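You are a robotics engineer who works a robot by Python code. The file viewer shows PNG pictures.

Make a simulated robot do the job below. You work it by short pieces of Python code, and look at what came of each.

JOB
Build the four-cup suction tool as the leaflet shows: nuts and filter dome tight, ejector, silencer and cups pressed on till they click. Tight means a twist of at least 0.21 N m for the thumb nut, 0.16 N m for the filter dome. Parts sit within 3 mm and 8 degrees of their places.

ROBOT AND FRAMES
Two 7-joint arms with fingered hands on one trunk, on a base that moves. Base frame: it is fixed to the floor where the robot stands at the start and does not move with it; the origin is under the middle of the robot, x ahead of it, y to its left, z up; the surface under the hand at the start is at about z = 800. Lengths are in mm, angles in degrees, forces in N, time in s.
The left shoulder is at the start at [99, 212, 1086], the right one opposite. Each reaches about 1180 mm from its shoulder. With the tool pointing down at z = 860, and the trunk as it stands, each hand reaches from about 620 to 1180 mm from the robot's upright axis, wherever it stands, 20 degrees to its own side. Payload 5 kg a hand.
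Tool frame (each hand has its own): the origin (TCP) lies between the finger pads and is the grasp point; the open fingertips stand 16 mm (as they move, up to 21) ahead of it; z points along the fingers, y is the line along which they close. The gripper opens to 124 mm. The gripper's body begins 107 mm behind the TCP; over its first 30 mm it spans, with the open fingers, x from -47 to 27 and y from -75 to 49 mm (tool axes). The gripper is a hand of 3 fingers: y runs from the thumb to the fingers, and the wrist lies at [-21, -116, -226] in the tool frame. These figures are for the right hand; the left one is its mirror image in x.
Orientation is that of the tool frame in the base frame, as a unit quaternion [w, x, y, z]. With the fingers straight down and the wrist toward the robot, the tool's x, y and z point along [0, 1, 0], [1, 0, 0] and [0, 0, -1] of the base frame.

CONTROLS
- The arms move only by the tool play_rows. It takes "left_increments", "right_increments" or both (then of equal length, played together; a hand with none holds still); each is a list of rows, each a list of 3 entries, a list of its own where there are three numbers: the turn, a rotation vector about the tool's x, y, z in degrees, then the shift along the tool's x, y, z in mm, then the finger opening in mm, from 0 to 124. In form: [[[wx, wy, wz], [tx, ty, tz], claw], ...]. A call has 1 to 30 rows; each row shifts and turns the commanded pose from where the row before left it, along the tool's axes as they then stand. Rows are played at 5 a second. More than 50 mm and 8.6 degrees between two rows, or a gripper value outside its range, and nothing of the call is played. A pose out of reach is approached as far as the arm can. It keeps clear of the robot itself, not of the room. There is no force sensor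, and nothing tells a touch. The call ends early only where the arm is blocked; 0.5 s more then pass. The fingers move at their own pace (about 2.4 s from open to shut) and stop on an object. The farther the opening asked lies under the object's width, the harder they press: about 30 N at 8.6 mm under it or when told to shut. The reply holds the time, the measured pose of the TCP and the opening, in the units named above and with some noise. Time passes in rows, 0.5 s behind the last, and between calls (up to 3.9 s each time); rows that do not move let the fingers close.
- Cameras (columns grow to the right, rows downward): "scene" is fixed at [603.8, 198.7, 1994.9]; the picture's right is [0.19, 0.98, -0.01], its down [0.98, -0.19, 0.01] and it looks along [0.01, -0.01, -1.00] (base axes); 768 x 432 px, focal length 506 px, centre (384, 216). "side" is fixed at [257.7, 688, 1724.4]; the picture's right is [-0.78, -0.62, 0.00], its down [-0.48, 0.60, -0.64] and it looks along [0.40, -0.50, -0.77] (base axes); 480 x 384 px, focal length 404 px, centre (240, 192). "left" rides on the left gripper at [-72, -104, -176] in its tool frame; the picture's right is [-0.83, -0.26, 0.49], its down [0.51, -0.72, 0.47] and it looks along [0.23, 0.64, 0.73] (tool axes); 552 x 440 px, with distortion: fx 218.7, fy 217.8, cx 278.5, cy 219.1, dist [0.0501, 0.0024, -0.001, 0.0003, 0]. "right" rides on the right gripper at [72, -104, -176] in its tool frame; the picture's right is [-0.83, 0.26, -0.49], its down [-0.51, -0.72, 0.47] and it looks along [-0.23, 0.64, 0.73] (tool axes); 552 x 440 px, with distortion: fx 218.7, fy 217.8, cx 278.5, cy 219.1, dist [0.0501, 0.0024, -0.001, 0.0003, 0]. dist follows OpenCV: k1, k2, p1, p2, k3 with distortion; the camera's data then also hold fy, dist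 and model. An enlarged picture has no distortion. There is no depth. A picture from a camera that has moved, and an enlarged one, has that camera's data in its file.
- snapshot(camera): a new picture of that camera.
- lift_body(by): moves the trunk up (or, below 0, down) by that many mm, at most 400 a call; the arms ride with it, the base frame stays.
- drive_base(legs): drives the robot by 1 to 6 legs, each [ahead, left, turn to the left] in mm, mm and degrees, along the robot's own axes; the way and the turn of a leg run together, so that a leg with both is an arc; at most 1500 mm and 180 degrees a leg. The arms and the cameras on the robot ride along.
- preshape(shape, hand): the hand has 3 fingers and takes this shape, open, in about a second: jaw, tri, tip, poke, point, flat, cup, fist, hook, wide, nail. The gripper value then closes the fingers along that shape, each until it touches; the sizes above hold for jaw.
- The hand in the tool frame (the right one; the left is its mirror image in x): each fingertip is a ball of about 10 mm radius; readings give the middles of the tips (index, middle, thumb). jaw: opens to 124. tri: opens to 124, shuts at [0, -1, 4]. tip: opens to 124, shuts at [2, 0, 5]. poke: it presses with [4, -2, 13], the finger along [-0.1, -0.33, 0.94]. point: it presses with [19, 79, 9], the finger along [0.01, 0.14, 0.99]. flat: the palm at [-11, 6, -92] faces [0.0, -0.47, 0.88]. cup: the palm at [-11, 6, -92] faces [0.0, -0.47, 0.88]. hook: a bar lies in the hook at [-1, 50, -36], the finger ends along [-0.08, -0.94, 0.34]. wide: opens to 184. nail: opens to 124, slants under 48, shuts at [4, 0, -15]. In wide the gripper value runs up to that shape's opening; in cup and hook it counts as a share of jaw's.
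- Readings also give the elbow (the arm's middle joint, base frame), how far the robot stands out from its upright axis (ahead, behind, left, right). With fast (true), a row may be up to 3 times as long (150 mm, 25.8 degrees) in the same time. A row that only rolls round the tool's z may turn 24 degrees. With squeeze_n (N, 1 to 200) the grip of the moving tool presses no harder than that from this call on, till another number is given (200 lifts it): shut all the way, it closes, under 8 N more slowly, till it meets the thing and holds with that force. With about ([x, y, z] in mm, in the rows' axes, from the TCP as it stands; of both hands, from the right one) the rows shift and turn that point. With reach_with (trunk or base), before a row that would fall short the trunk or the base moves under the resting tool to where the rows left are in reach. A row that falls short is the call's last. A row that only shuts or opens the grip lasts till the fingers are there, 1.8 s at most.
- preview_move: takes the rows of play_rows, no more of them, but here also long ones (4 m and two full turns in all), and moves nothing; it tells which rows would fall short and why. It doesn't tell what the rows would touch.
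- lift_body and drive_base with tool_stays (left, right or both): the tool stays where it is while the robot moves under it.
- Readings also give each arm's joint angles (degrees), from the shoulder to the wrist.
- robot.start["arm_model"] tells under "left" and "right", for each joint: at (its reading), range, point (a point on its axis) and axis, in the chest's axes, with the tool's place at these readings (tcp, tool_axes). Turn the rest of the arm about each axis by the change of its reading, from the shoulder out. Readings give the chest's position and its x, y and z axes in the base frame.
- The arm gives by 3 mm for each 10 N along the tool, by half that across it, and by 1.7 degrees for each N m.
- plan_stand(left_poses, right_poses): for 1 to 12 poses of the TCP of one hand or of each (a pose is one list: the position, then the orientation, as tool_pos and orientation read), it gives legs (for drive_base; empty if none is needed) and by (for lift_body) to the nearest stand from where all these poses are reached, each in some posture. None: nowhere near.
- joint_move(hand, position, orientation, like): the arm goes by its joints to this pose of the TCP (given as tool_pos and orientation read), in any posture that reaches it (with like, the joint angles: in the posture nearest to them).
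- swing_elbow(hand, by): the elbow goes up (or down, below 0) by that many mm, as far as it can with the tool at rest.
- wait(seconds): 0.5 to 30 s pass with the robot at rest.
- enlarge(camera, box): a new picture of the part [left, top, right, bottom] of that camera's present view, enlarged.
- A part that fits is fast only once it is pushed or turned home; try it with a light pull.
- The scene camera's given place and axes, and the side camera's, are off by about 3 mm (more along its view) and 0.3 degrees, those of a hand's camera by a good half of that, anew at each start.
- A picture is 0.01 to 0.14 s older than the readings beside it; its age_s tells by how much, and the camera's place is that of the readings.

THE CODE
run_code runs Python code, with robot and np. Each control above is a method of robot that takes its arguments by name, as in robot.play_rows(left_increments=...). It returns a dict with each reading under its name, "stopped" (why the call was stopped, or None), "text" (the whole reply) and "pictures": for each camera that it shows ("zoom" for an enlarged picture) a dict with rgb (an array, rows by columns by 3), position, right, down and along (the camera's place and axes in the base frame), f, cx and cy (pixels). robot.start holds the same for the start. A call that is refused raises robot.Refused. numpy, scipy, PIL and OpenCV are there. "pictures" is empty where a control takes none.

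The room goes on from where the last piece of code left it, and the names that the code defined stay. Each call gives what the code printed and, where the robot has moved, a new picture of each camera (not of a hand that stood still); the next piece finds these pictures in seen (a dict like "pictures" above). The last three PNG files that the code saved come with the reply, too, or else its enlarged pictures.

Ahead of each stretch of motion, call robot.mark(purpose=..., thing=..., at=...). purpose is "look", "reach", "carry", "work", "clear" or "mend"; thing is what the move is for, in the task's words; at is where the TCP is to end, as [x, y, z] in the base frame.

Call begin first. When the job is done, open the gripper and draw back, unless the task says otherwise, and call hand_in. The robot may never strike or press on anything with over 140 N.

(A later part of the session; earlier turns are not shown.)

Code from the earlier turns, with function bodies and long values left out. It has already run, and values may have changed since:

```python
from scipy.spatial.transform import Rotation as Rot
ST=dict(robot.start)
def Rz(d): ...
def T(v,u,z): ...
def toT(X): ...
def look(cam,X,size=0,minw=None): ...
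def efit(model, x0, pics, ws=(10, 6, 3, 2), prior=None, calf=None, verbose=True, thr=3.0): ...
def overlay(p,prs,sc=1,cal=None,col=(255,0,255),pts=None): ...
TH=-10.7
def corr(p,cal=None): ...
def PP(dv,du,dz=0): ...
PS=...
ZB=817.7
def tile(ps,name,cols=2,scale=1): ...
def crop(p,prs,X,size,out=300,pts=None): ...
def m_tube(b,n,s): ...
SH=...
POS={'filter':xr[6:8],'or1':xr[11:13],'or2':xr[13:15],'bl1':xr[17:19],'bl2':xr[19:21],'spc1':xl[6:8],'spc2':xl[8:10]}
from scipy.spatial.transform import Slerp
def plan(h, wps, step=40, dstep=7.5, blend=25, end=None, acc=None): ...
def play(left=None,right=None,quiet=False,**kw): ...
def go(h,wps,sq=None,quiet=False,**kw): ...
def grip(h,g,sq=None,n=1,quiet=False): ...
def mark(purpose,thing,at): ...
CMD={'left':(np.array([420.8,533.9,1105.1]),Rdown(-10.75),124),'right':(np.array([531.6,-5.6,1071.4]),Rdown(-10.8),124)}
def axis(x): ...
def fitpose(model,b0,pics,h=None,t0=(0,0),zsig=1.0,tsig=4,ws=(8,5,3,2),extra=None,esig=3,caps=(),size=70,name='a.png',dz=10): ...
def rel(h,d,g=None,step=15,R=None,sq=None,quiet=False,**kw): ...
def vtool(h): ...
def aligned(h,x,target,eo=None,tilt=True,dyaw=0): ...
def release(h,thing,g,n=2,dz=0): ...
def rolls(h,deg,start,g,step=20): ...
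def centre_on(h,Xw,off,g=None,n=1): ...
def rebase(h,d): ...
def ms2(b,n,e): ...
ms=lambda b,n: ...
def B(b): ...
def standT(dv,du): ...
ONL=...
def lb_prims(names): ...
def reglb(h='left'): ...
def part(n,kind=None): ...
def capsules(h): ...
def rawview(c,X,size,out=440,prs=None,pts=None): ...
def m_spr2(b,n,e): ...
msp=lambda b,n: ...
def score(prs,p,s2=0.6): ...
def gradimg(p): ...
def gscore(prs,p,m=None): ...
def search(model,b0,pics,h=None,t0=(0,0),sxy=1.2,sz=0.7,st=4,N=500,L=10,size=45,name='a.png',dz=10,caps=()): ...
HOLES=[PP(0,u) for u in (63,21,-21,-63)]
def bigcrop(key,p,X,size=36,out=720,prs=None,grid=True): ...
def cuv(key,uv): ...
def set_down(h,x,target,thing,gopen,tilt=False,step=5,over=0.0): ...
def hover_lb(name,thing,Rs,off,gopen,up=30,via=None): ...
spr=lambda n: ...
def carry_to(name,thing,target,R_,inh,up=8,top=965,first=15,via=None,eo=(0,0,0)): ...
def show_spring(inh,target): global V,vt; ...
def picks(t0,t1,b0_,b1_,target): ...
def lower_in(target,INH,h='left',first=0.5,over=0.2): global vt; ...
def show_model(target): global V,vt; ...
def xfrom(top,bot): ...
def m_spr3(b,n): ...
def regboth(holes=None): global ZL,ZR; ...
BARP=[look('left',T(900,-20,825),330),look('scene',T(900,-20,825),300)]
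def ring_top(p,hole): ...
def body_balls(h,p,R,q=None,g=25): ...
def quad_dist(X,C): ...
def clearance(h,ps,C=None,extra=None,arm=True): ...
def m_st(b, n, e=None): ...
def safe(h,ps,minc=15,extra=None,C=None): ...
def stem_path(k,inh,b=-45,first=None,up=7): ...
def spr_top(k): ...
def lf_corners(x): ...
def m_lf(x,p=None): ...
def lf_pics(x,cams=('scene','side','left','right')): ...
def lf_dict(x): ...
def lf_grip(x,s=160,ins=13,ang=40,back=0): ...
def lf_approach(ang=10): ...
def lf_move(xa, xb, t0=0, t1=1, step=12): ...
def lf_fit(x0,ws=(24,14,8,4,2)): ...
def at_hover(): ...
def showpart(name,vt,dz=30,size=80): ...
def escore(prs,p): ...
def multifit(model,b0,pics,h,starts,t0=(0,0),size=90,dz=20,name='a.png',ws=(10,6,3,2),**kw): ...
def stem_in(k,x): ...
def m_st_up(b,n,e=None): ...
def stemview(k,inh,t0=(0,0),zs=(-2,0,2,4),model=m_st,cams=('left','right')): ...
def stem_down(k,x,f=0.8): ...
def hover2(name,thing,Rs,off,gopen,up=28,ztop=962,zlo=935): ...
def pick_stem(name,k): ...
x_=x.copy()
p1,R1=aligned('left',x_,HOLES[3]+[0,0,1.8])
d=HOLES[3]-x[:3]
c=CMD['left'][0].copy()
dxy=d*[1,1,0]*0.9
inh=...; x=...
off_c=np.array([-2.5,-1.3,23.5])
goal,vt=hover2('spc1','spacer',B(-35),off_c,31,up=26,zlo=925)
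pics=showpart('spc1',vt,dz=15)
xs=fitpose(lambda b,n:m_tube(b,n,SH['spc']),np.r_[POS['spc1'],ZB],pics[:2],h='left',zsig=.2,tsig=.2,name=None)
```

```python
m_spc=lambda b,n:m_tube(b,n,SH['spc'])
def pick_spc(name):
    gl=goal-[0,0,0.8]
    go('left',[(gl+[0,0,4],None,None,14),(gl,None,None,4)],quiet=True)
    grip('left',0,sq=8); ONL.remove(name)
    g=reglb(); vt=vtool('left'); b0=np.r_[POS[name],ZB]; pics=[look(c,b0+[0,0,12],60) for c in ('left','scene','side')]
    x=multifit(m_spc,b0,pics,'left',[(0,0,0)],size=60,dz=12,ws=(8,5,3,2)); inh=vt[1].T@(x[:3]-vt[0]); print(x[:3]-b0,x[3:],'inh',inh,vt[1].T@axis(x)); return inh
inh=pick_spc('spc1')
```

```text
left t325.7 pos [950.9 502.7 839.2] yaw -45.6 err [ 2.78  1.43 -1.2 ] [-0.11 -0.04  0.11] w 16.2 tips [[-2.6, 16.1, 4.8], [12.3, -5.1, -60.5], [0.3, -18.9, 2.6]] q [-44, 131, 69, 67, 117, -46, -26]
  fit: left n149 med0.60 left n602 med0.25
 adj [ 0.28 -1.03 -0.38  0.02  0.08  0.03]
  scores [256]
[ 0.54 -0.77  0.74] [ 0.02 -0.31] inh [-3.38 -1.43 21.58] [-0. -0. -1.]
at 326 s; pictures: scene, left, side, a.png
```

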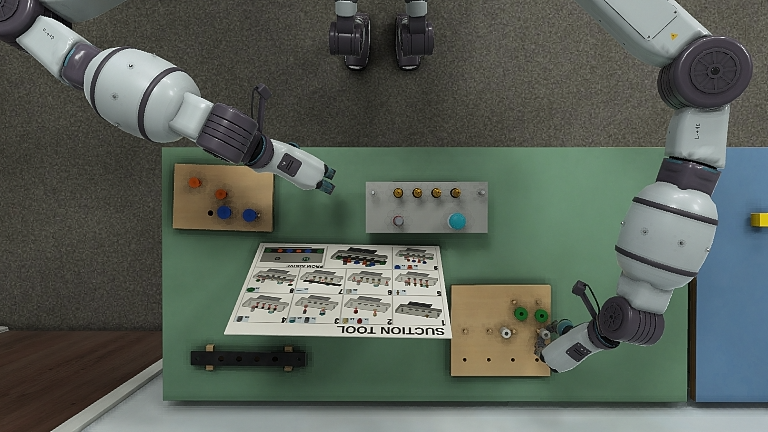

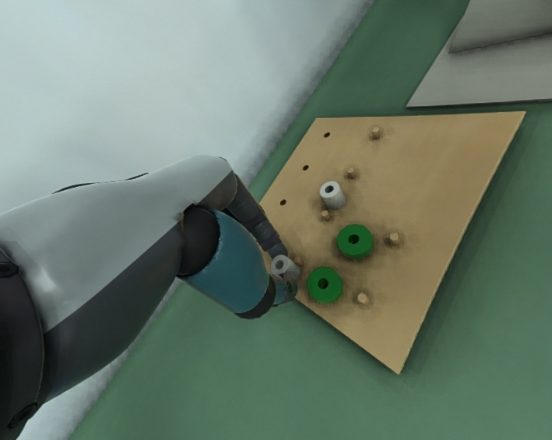

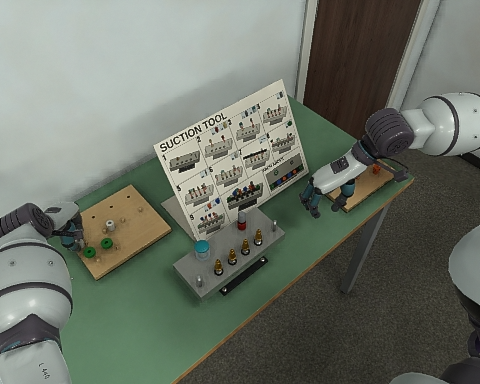

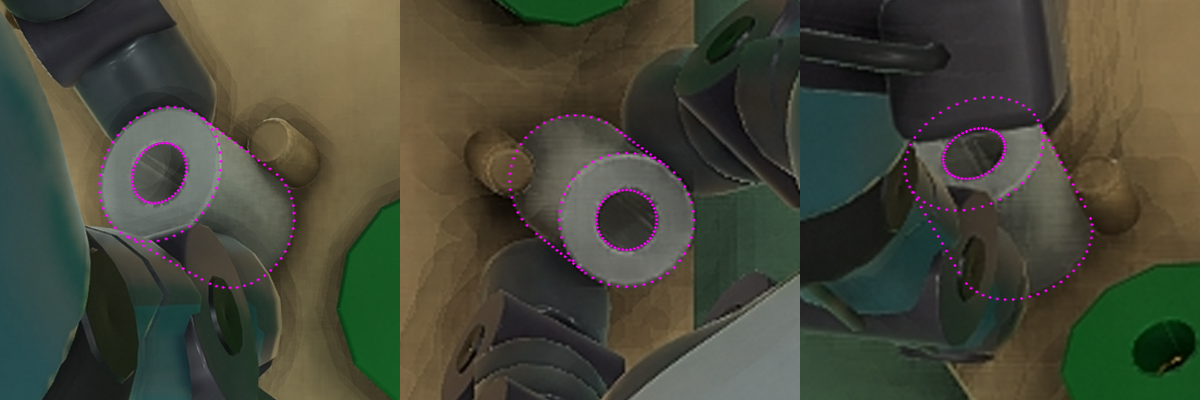

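```python
STUD=[PP(0,PS[3]),PP(0,-PS[3])]; print(PS,STUD)
def carry2(thing,target,R_,inh,up,top=968,via=None,first=14):
    c=CMD['left'][0].copy(); ct=toT(c); tp=np.asarray(target)+[0,0,up]-R_@inh; tt=toT(tp); sl=Slerp([0,1],Rot.from_matrix([CMD['left'][1],R_]))
    via=via or T(660,max(530,(ct[1]+tt[1])/2),top)
    ps=plan('left',[(c+[0,0,first],None,None,8),(T(ct[0]-6,ct[1]-2,915),None,None),(via,sl(.5).as_matrix(),None),(np.r_[tp[:2],top]+T(0,8,0),R_,None),(tp+[0,0,9],None,None,16),(tp,None,None,6)],blend=35)
    print([np.round(toT(p[0])).astype(int).tolist() for p in ps]); safe('left',ps); mark('carry',thing,tp-[0,0,up]); play(left=ps)
def spcview(k,inh,starts=((0,0,0),(1,1,0),(-1,-1,0)),cams=('left','right','side')):
    vt=regboth(); b0=vt[0]+vt[1]@inh
    pics=[look(c,b0+[0,0,8],70) for c in cams]
    x=multifit(m_spc,b0,pics,'left',starts,zsig=2,size=70,dz=6); print('base-stud',x[:3]-STUD[k],'tilt',x[3:],'in tool',vt[1].T@(x[:3]-vt[0]))
    return x,vt,pics
carry2('spacer',STUD[1],B(-45),inh,up=42+6)
x,vt,pics=spcview(1,inh)
```

```text
[ 10.9    7.86   2.79 118.06   3.96  41.8    2.88  11.67   4.53   4.01  23.08   3.25] [array([600.92, 406.51, 870.  ]), array([557.08, 174.49, 870.  ])]
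[[839, 669, 848], [838, 668, 856], [836, 668, 879], [825, 660, 914], [796, 637, 926], [766, 614, 935], [736, 590, 945], [706, 566, 954], [677, 542, 963], [651, 513, 968], [631, 480, 968], [611, 446, 968], [592, 412, 968], [572, 378, 968], [553, 344, 968], [533, 310, 968], [520, 286, 966], [518, 278, 953], [518, 276, 945], [518, 276, 940]]
  n 20 clear (np.float64(69.6), 11, 4) | every row is in reach left fingertips at the last pose, as now bent (base frame): [[569.0, 161.0, 933.0], [571
left t330.2 pos [562.3 176.  936.1] yaw -55.3 err [ 1.62  0.79 -3.48] [-0.29  0.15  0.36] w 13.1 tips [[-2.4, 15.2, 4.7], [12.4, -3.1, -71.2], [0.2, -18.0, 3.9]] q [-23, 140, 66, 126, 80, -46, 48]
vt-cmd [ 0.77 -1.32 -1.41]
  scores [155, 155, 155]
base-stud [ 1.09 -1.77 46.3 ] tilt [0.71 0.18] in tool [-3.34 -0.98 21.88]
at 330 s; pictures: scene, left, side, a.png
```

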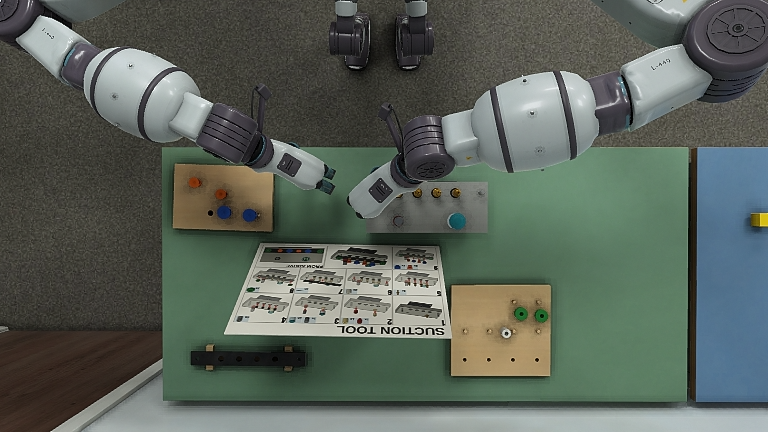

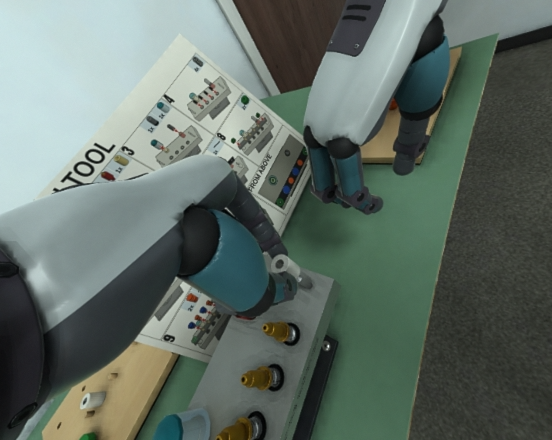

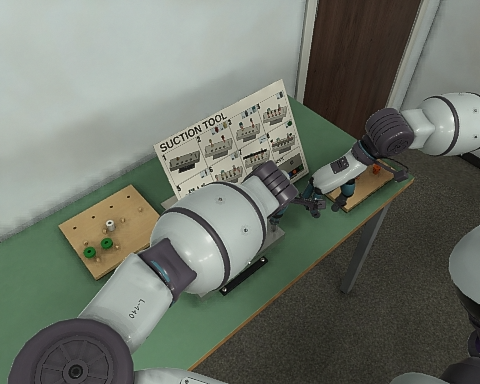

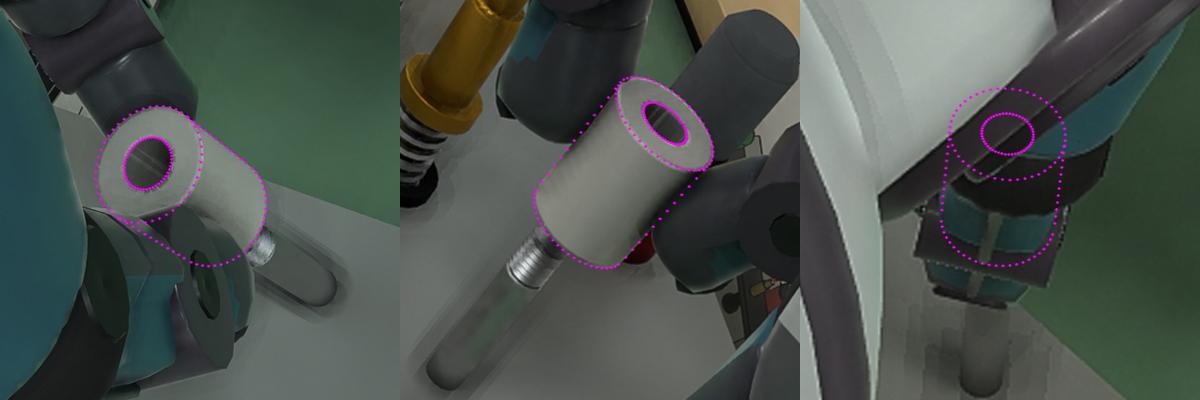

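```python
p1,R1=aligned('left',x,STUD[1]+[0,0,43.8])
go('left',[(p1,R1,None,1.3)])
inh=vt[1].T@(x[:3]-vt[0]); x,vt,pics=spcview(1,inh,cams=('left','right'))
```

```text
left t331.1 pos [561.8 176.9 935.4] yaw -55.3 err [ 2.28 -0.35 -1.68] [ 0.09 -0.13  0.36] w 13.1 tips [[-2.4, 15.2, 4.7], [12.4, -3.1, -71.2], [0.2, -18.0, 3.9]] q [-23, 139, 66, 126, 79, -45, 48]
vt-cmd [ 0.77 -0.65 -0.09]
  scores [170, 170, 170]
base-stud [ 0.26  0.59 44.71] tilt [ 0.02 -0.19] in tool [-3.23 -0.83 22.27]
at 331 s; pictures: scene, side, a.png
```

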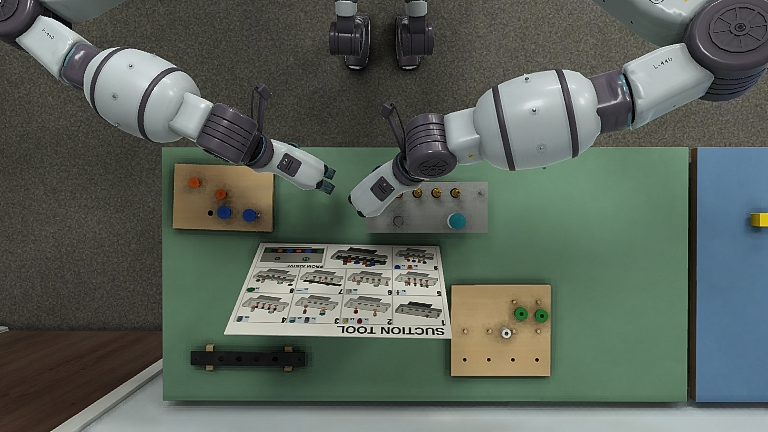

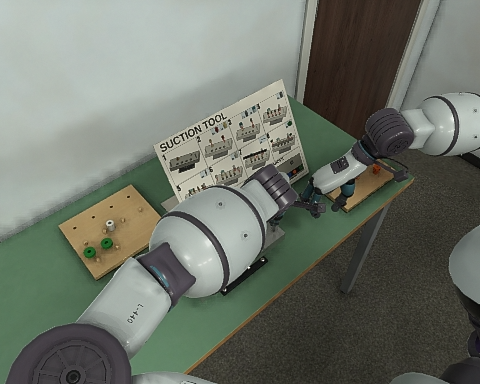

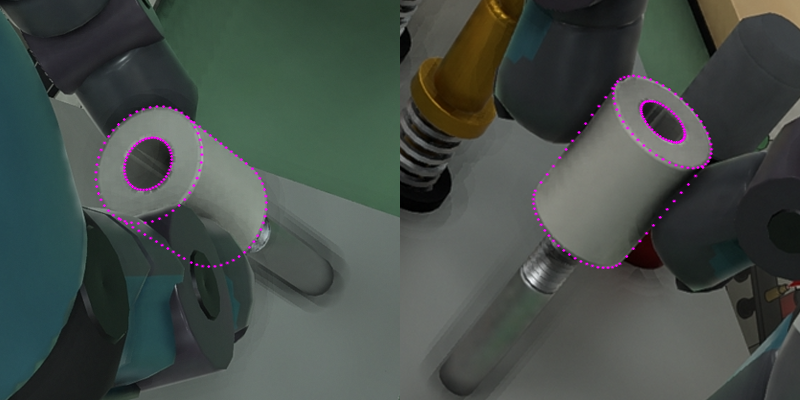

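```python
def spc_down(k,x,vt):
    c=CMD['left'][0].copy(); d=STUD[k]-x[:3]; dxy=d*[1,1,0]*0.75; z1=41.8-(x[2]-870)
    go('left',[(c+dxy+[0,0,z1+1.2],None,None,1.2),(c+dxy+[0,0,z1-5],None,None,1.6)],blend=0.3,end=1.6)
    inh=vt[1].T@(x[:3]-vt[0]); x,vt,pics=spcview(k,inh,starts=((0,0,0),(0,0,3)),cams=('left','right'))
    assert x[2]-870<38.6 and np.hypot(*x[3:5])<4
    rel('left',(STUD[k]+[0,0,0.6]-x[:3])*[.5,.5,1],step=7,end=2)
    inh=vt[1].T@(x[:3]-vt[0]); return spcview(k,inh,starts=((0,0,0),(0,0,2)),cams=('left','right'))
x,vt,pics=spc_down(1,x,vt)
```

```text
left t332.4 pos [562.2 176.2 927. ] yaw -55.3 err [ 2.87 -0.61 -2.16] [-0.05 -0.05  0.36] w 13.1 tips [[-2.4, 15.2, 4.7], [12.4, -3.1, -71.2], [0.2, -18.0, 3.9]] q [-23, 139, 65, 126, 78, -45, 49]
vt-cmd [ 1.07 -0.48  0.13]
  scores [177, 177]
base-stud [ 0.24  0.39 37.12] tilt [ 0.11 -0.11] in tool [-3.28 -0.92 22.16]
left t334.1 pos [561.1 177.3 891.2] yaw -55.3 err [ 1.89  0.69 -1.44] [-0.05 -0.05  0.36] w 13.0 tips [[-2.1, 15.6, 5.8], [12.4, -3.1, -71.2], [0.2, -18.0, 3.9]] q [-27, 139, 64, 127, 71, -44, 52]
vt-cmd [ 0.29 -0.74  0.04]
  scores [132, 132]
base-stud [-0.15 -0.02  0.47] tilt [ 0.16 -1.07] in tool [-2.86 -0.68 22.21]
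at 334 s; pictures: scene, left, side, a.png
```

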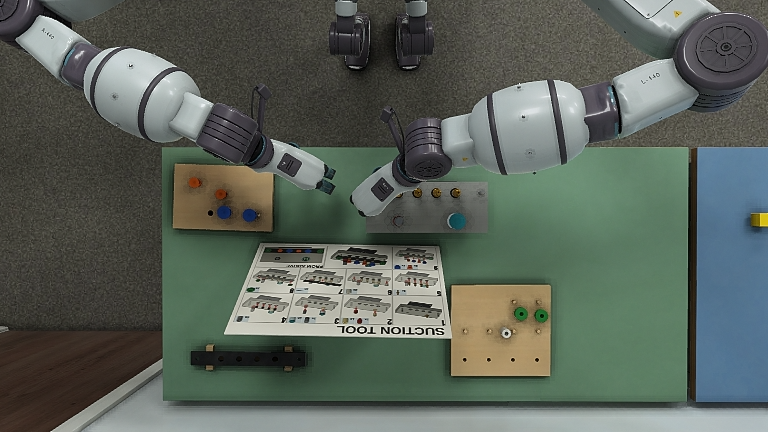

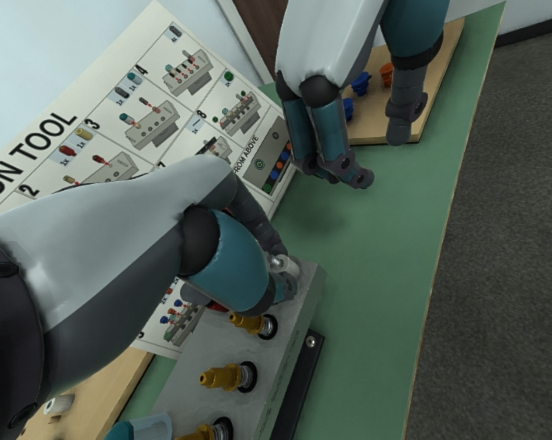

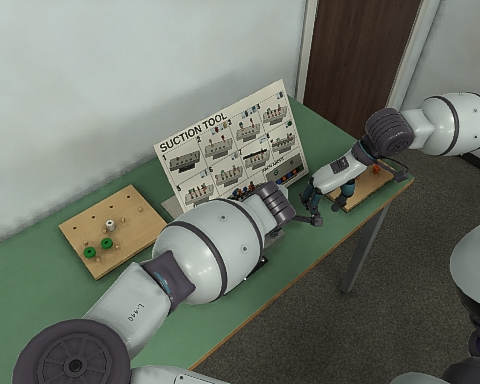

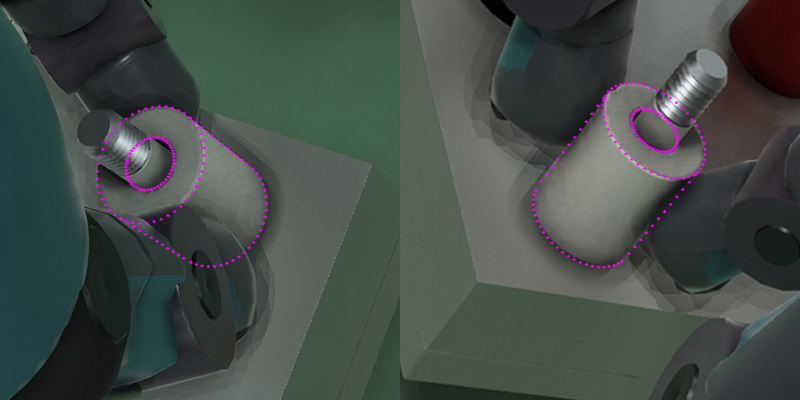

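```python
release('left','spacer',30)
goal,vt=hover2('spc2','spacer',B(-18),off_c,30,up=26,zlo=925)
pics=showpart('spc2',vt,dz=15)
xs=fitpose(m_spc,np.r_[POS['spc2'],ZB],pics[:2],h='left',zsig=.2,tsig=.2,name=None); print(xs[:2]-POS['spc2'])
```

```text
n 19 clear (np.float64(51.2), 8, 4) | every row is in reach left fingertips at the last pose, as now bent (base frame): [[953.0, 401.0, 860.0], [931
left t339.8 pos [930.9 414.8 864. ] yaw -28.7 err [ 2.11  1.05 -3.2 ] [0.04 0.16 0.04] w 31.1 tips [[-0.8, 24.6, 4.2], [13.3, -4.5, -57.4], [-0.9, -26.7, 3.8]] q [-35, 135, 60, 79, 96, -41, 16]
  fit: left n195 med0.47 left n411 med0.25
 adj [ 0.44 -1.38  0.23  0.08  0.09 -0.  ]
vt-cmd [ 0.58  1.18 -1.5 ] rot [ 0.02 -0.04  0.14]
  fit: left n121 med0.58 scene n143 med0.24
[ 0.06 -0.03]
at 340 s; pictures: scene, left, side, a.png
```

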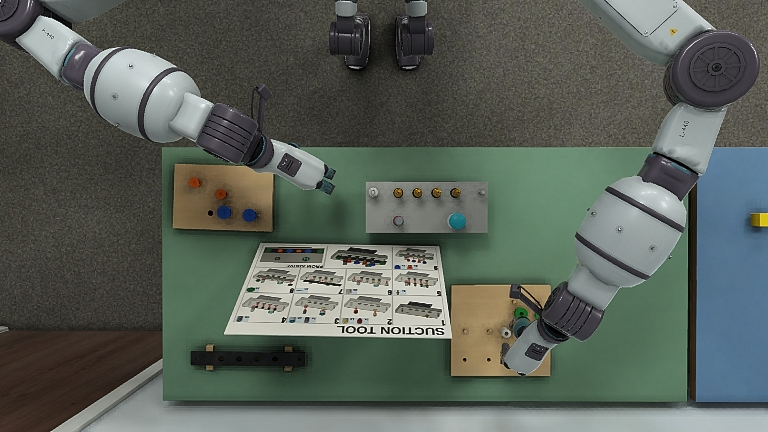

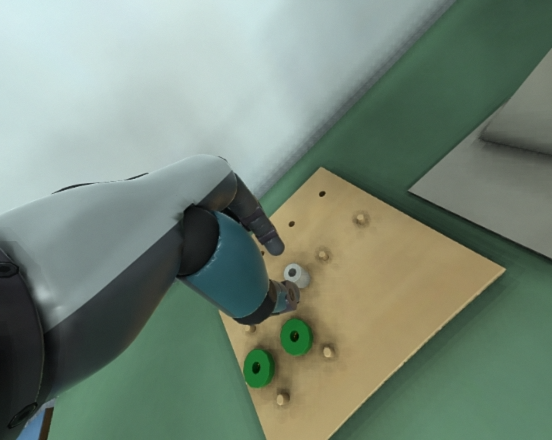

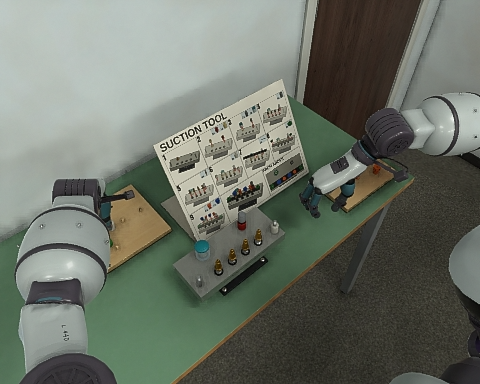

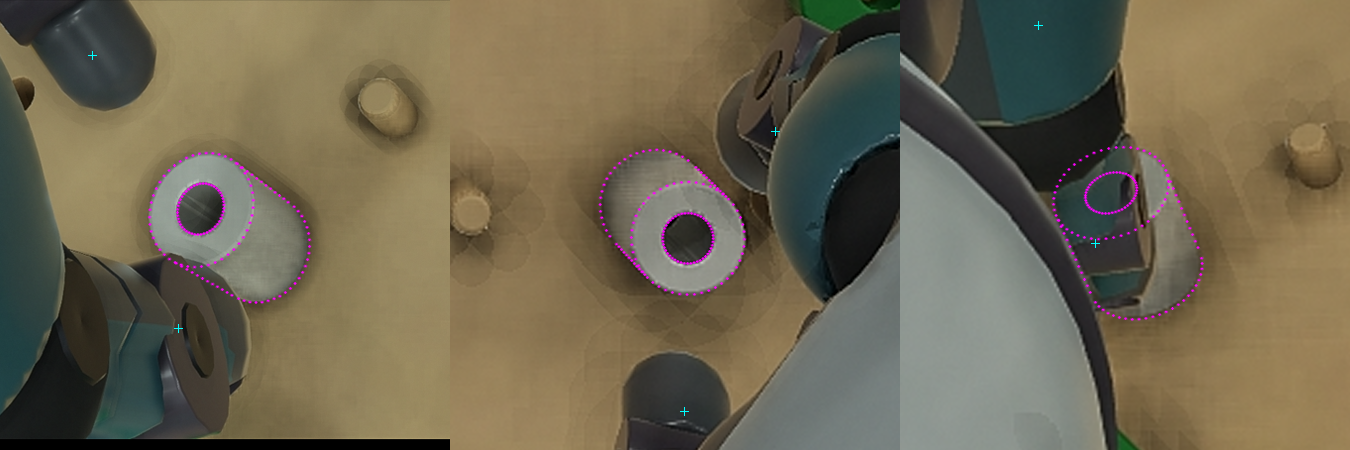

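```python
inh=pick_spc('spc2'); assert 12<ST['left_width']<21
carry2('spacer',STUD[0],B(-42),inh,up=42+6,top=958,via=T(660,552,952))
x,vt,pics=spcview(0,inh)
```

```text
left t342.4 pos [929.7 414.7 839.9] yaw -28.7 err [ 0.91  0.95 -0.5 ] [-0.06  0.1   0.04] w 13.9 tips [[-1.9, 18.2, 4.2], [12.9, -4.4, -62.5], [0.5, -16.9, 4.1]] q [-36, 135, 59, 79, 95, -38, 17]
  fit: left n66 med0.51 left n306 med0.25
 adj [ 1.11 -1.62  0.93  0.11  0.11 -0.03]
  scores [184]
[ 1.25 -1.07  0.72] [0.72 0.53] inh [-2.81  0.37 22.88] [-0.    0.01 -1.  ]
Traceback (most recent call last):
  File "code149", line 2, in <module>
    carry2('spacer',STUD[0],B(-42),inh,up=42+6,top=958,via=T(660,552,952))
    ~~~~~~^^^^^^^^^^^^^^^^^^^^^^^^^^^^^^^^^^^^^^^^^^^^^^^^^^^^^^^^^^^^^^^^
  File "code145", line 4, in carry2
    via=via or T(660,max(530,(ct[1]+tt[1])/2),top)
        ^^^^^^^^^^^^^^^^^^^^^^^^^^^^^^^^^^^^^^^^^^
ValueError: The truth value of an array with more than one element is ambiguous. Use a.any() or a.all()
at 342 s; pictures: scene, left, side, a.png
```

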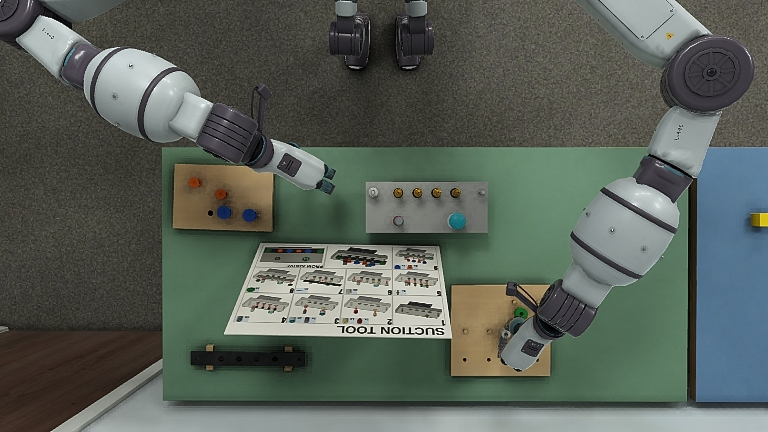

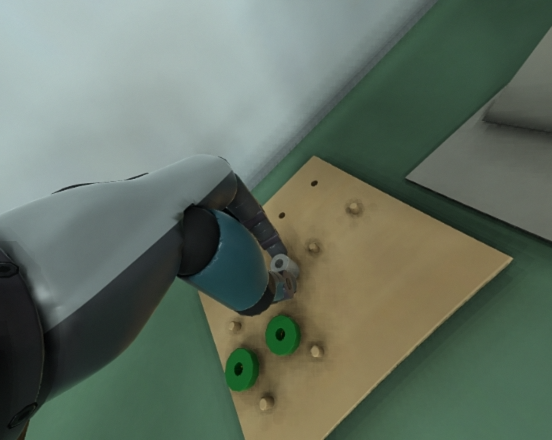

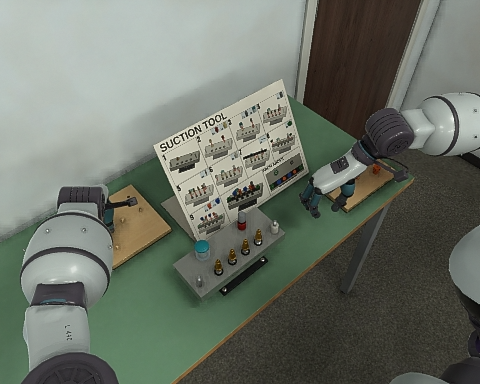

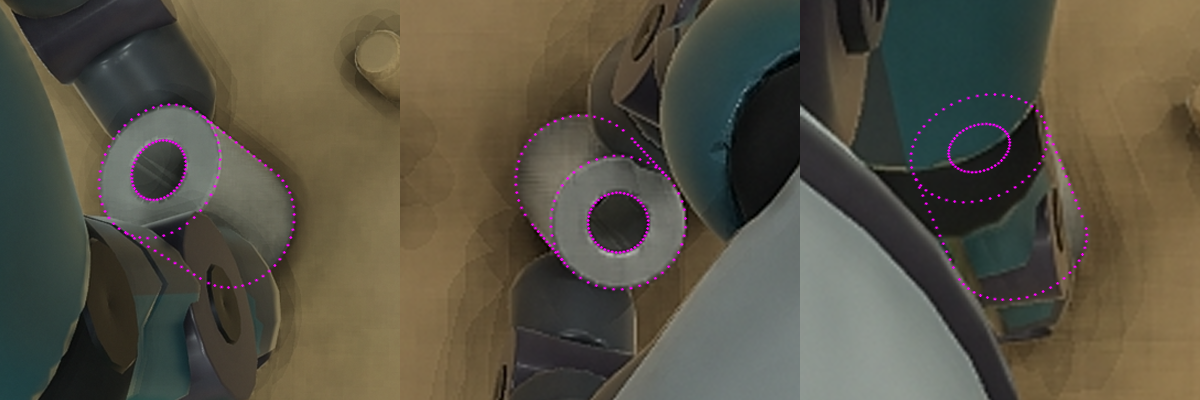

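```python
def carry2(thing,target,R_,inh,up,top=968,via=None,first=14):
    c=CMD['left'][0].copy(); ct=toT(c); tp=np.asarray(target)+[0,0,up]-R_@inh; tt=toT(tp); sl=Slerp([0,1],Rot.from_matrix([CMD['left'][1],R_]))
    via=T(660,max(530,(ct[1]+tt[1])/2),top) if via is None else via
    ps=plan('left',[(c+[0,0,first],None,None,8),(T(ct[0]-6,ct[1]-2,915),None,None),(via,sl(.5).as_matrix(),None),(np.r_[tp[:2],top]+T(0,8,0),R_,None),(tp+[0,0,9],None,None,16),(tp,None,None,6)],blend=35)
    print([np.round(toT(p[0])).astype(int).tolist() for p in ps]); safe('left',ps); mark('carry',thing,tp-[0,0,up]); play(left=ps)
carry2('spacer',STUD[0],B(-42),inh,up=42+6,top=960,via=T(660,552,952))
x,vt,pics=spcview(0,inh)
```

```text
[[836, 579, 848], [836, 579, 856], [834, 578, 877], [822, 576, 912], [787, 571, 924], [749, 565, 933], [712, 560, 941], [675, 554, 948], [638, 547, 953], [600, 539, 955], [562, 531, 957], [528, 524, 959], [517, 516, 954], [517, 513, 947], [517, 513, 941]]
  n 15 clear (np.float64(93.4), 7, 9) | every row is in reach left fingertips at the last pose, as now bent (base frame): [[613.0, 392.0, 936.0], [611
left t345.9 pos [603.4 408.  940.1] yaw -52.4 err [ 0.47 -0.5  -0.78] [-0.15  0.07  0.26] w 13.2 tips [[-1.9, 17.6, 5.4], [11.3, -3.0, -71.2], [0.5, -16.9, 4.1]] q [-18, 109, 61, 128, 93, -51, 15]
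vt-cmd [-1.08 -0.67  0.61]
  scores [197, 196, 196]
base-stud [-0.77 -0.53 47.96] tilt [1.33 0.37] in tool [-2.52  0.36 23.53]
at 346 s; pictures: scene, left, side, a.png
```

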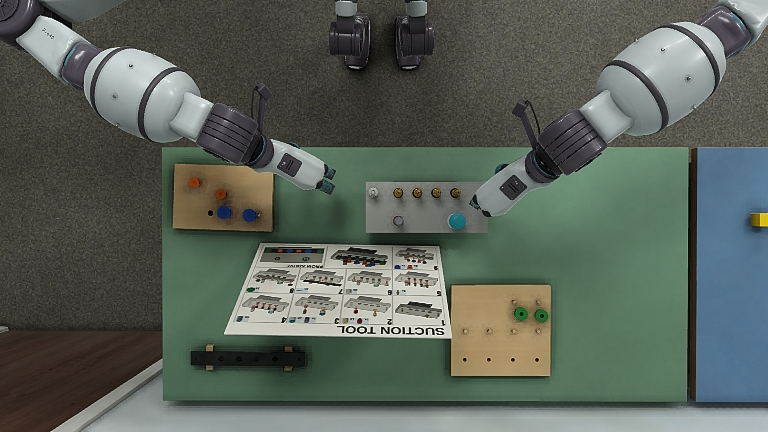

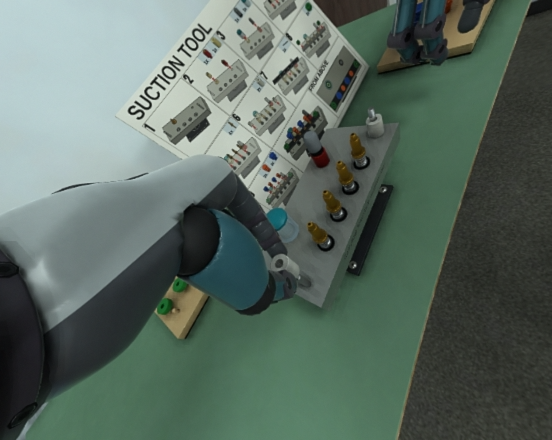

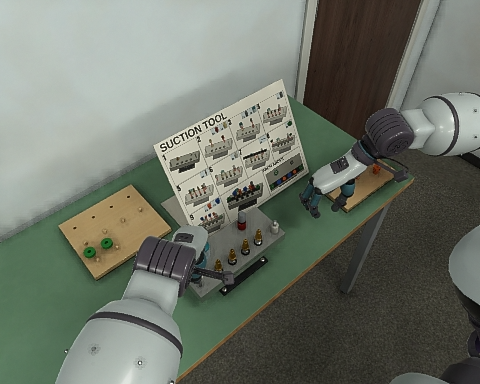

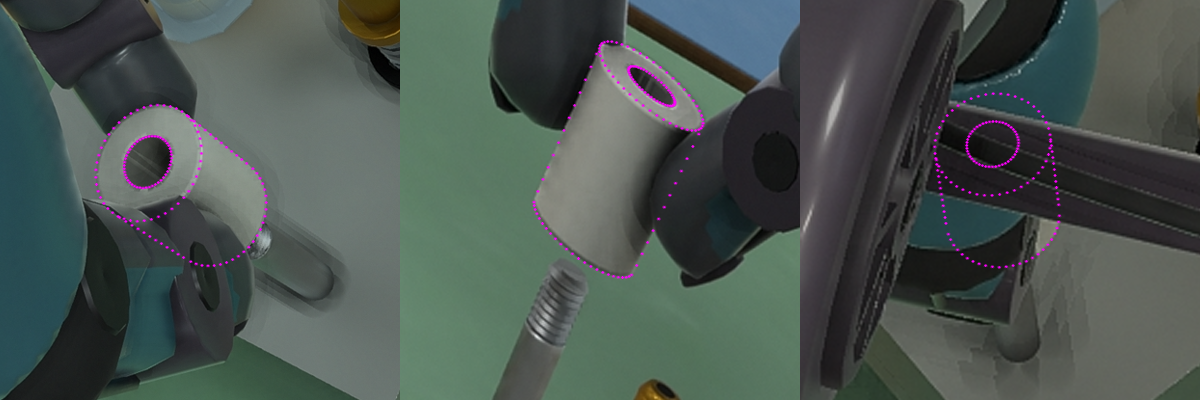

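```python
x_=x.copy(); x_[3:]*=0.7
p1,R1=aligned('left',x_,STUD[0]+[0,0,44])
go('left',[(p1,R1,None,1.5)])
inh=vt[1].T@(x[:3]-vt[0]); x,vt,pics=spcview(0,inh,cams=('left','right'))
if np.linalg.norm((x[:3]-STUD[0])[:2])<1.2: x,vt,pics=spc_down(0,x,vt)
```

```text
left t347.1 pos [605.3 409.2 936.6] yaw -52.4 err [ 1.71 -0.21 -0.29] [-0.41 -0.07  0.26] w 13.2 tips [[-1.9, 17.6, 5.4], [11.3, -3.0, -71.2], [0.5, -16.9, 4.1]] q [-18, 109, 60, 128, 92, -50, 15]
vt-cmd [-0.13 -1.35  0.31]
  scores [188, 188, 188]
base-stud [ 0.69 -0.65 44.3 ] tilt [ 0.17 -0.06] in tool [-2.69  0.07 22.93]
left t348.6 pos [605.2 408.5 929.2] yaw -52.4 err [ 2.12 -1.4  -0.19] [-0.3  -0.03  0.26] w 13.2 tips [[-1.9, 17.6, 5.4], [11.3, -3.0, -71.2], [0.5, -16.9, 4.1]] q [-19, 109, 60, 128, 92, -49, 15]
vt-cmd [-0.16 -1.72  0.57]
  scores [185, 184]
base-stud [ 0.22 -0.56 36.93] tilt [ 0.2  -0.08] in tool [-2.63  0.17 23.06]
left t350.3 pos [603.3 409.5 893.3] yaw -52.4 err [ 0.33 -0.68  0.23] [-0.3  -0.03  0.26] w 13.2 tips [[-1.9, 17.6, 5.4], [11.3, -3.0, -71.2], [0.5, -16.9, 4.1]] q [-21, 108, 57, 128, 87, -46, 16]
vt-cmd [ 0.25 -1.32  0.67]
  scores [141, 138]
base-stud [ 0.6  -0.01  0.52] tilt [ 0.17 -0.53] in tool [-2.63  0.31 23.25]
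at 350 s; pictures: scene, left, side, a.png
```

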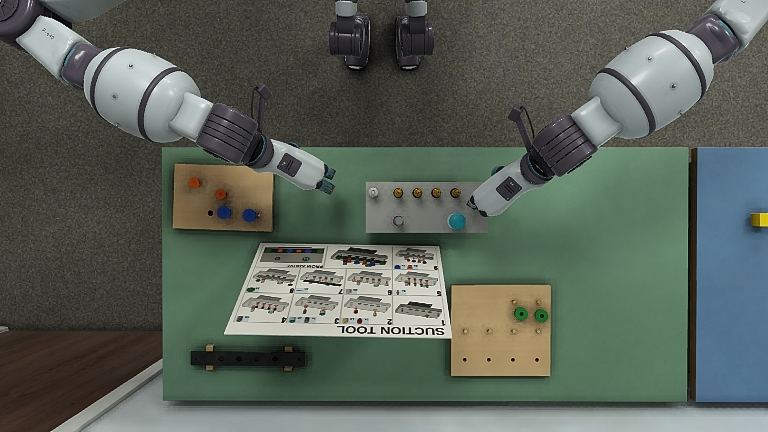

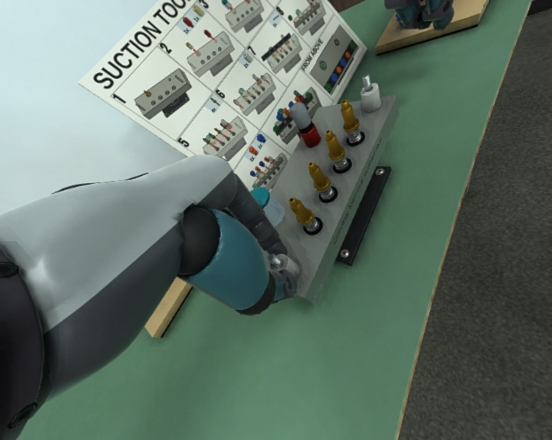

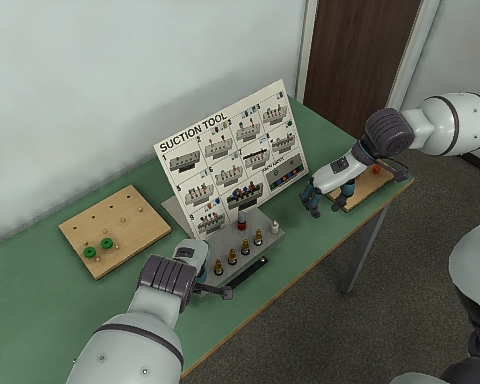

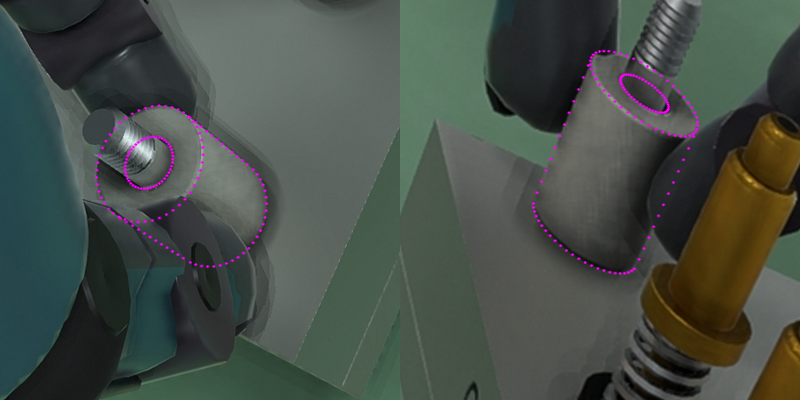

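```python
pb=look('scene',T(900,-22,825),330)
print(BARP[0]['cam'],BARP[1]['cam'])
tile([pb,BARP[0]],'a.png',cols=1,scale=2)
tile([crop(look('scene',T(900,u,825),100),None,T(900,u,825),110,600) for u in (-112,-22,68)],'b.png',cols=3)
```

```text
left scene
at 350 s; pictures: a.png, b.png
```

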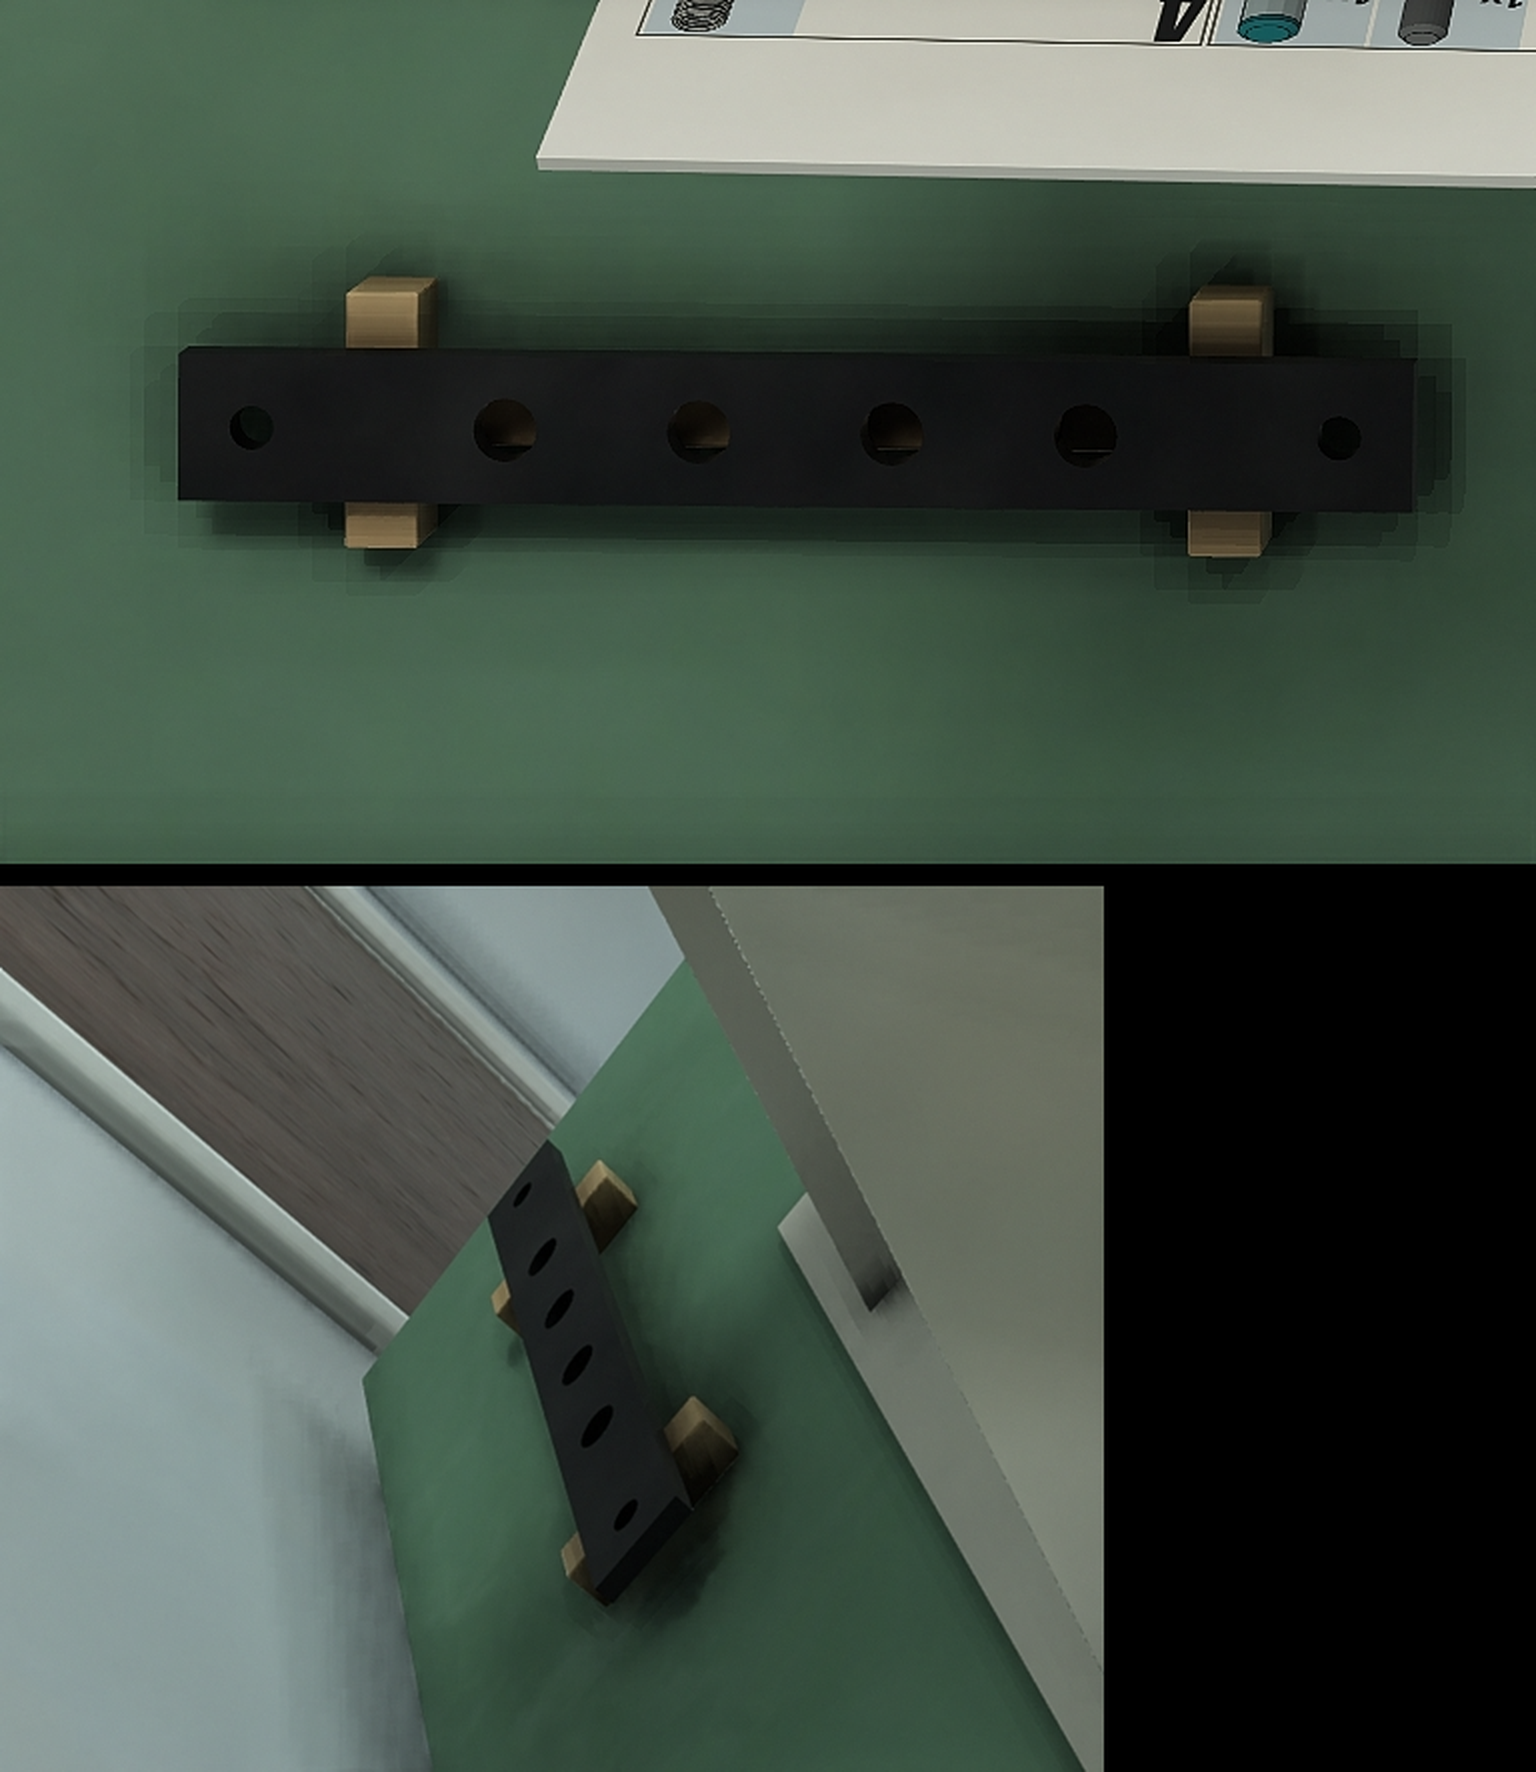

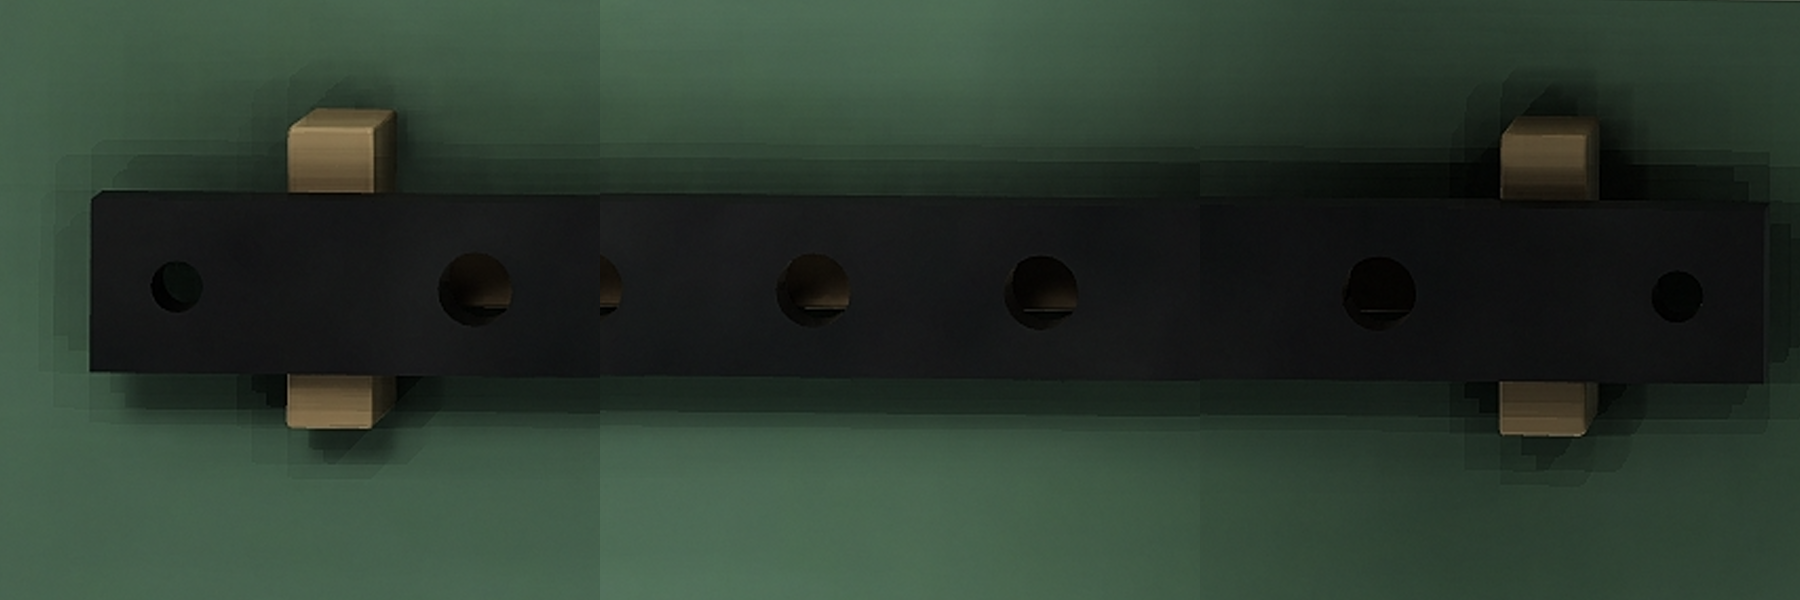

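```python
def m_bar(c,R,s,o=None,holes=True):
    # c: centre of top face; R: columns v,u,up ; s: half width, half length, thickness, r big, r small
    P=lambda a,b,z=0:c+R@np.array([a,b,z]); n=R[:,2]; prs=[]
    if holes: prs+=[('c',P(0,42*k),n,s[3]) for k in (1.5,.5,-.5,-1.5)]+[('c',P(0,118.06*k),n,s[4]) for k in (1,-1)]
    ol=R.T@(o-c)
    for sg in (1,-1):
        z=-s[2] if sg*ol[0]>s[0] else 0
        for a,b in ((-1,-.33),(-.33,.33),(.33,1)): prs.append(('l',P(sg*s[0],a*s[1],z),P(sg*s[0],b*s[1],z)))
        z=-s[2] if sg*ol[1]>s[1] else 0
        prs.append(('l',P(-s[0],sg*s[1],z),P(s[0],sg*s[1],z)))
    return prs
bp=[look('scene',T(900,u,825),160) for u in (-95,50)]+[BARP[0]]
def mb(x,p): return m_bar(T(*x[:3]),Rz(TH+x[3]),x[4:9],corr(p)[0])
x0=np.array([900,-22,826,0,16,133,6,6.6,4.6])
xb=efit(mb,x0,bp,ws=(16,10,6,3,2),prior=(x0,np.array([6,6,6,2,2,3,2,1,1.])),thr=1.5); print(xb)
tile([overlay(p,mb(xb,p)) for p in bp],'a.png',cols=2,scale=1.2)
```

```text
fit: scene n360 med0.15 scene n374 med0.15 left n473 med0.24
[899.76 -18.26 820.57  -0.41  16.   134.05   6.15   6.74   4.67]
at 350 s; pictures: a.png
```

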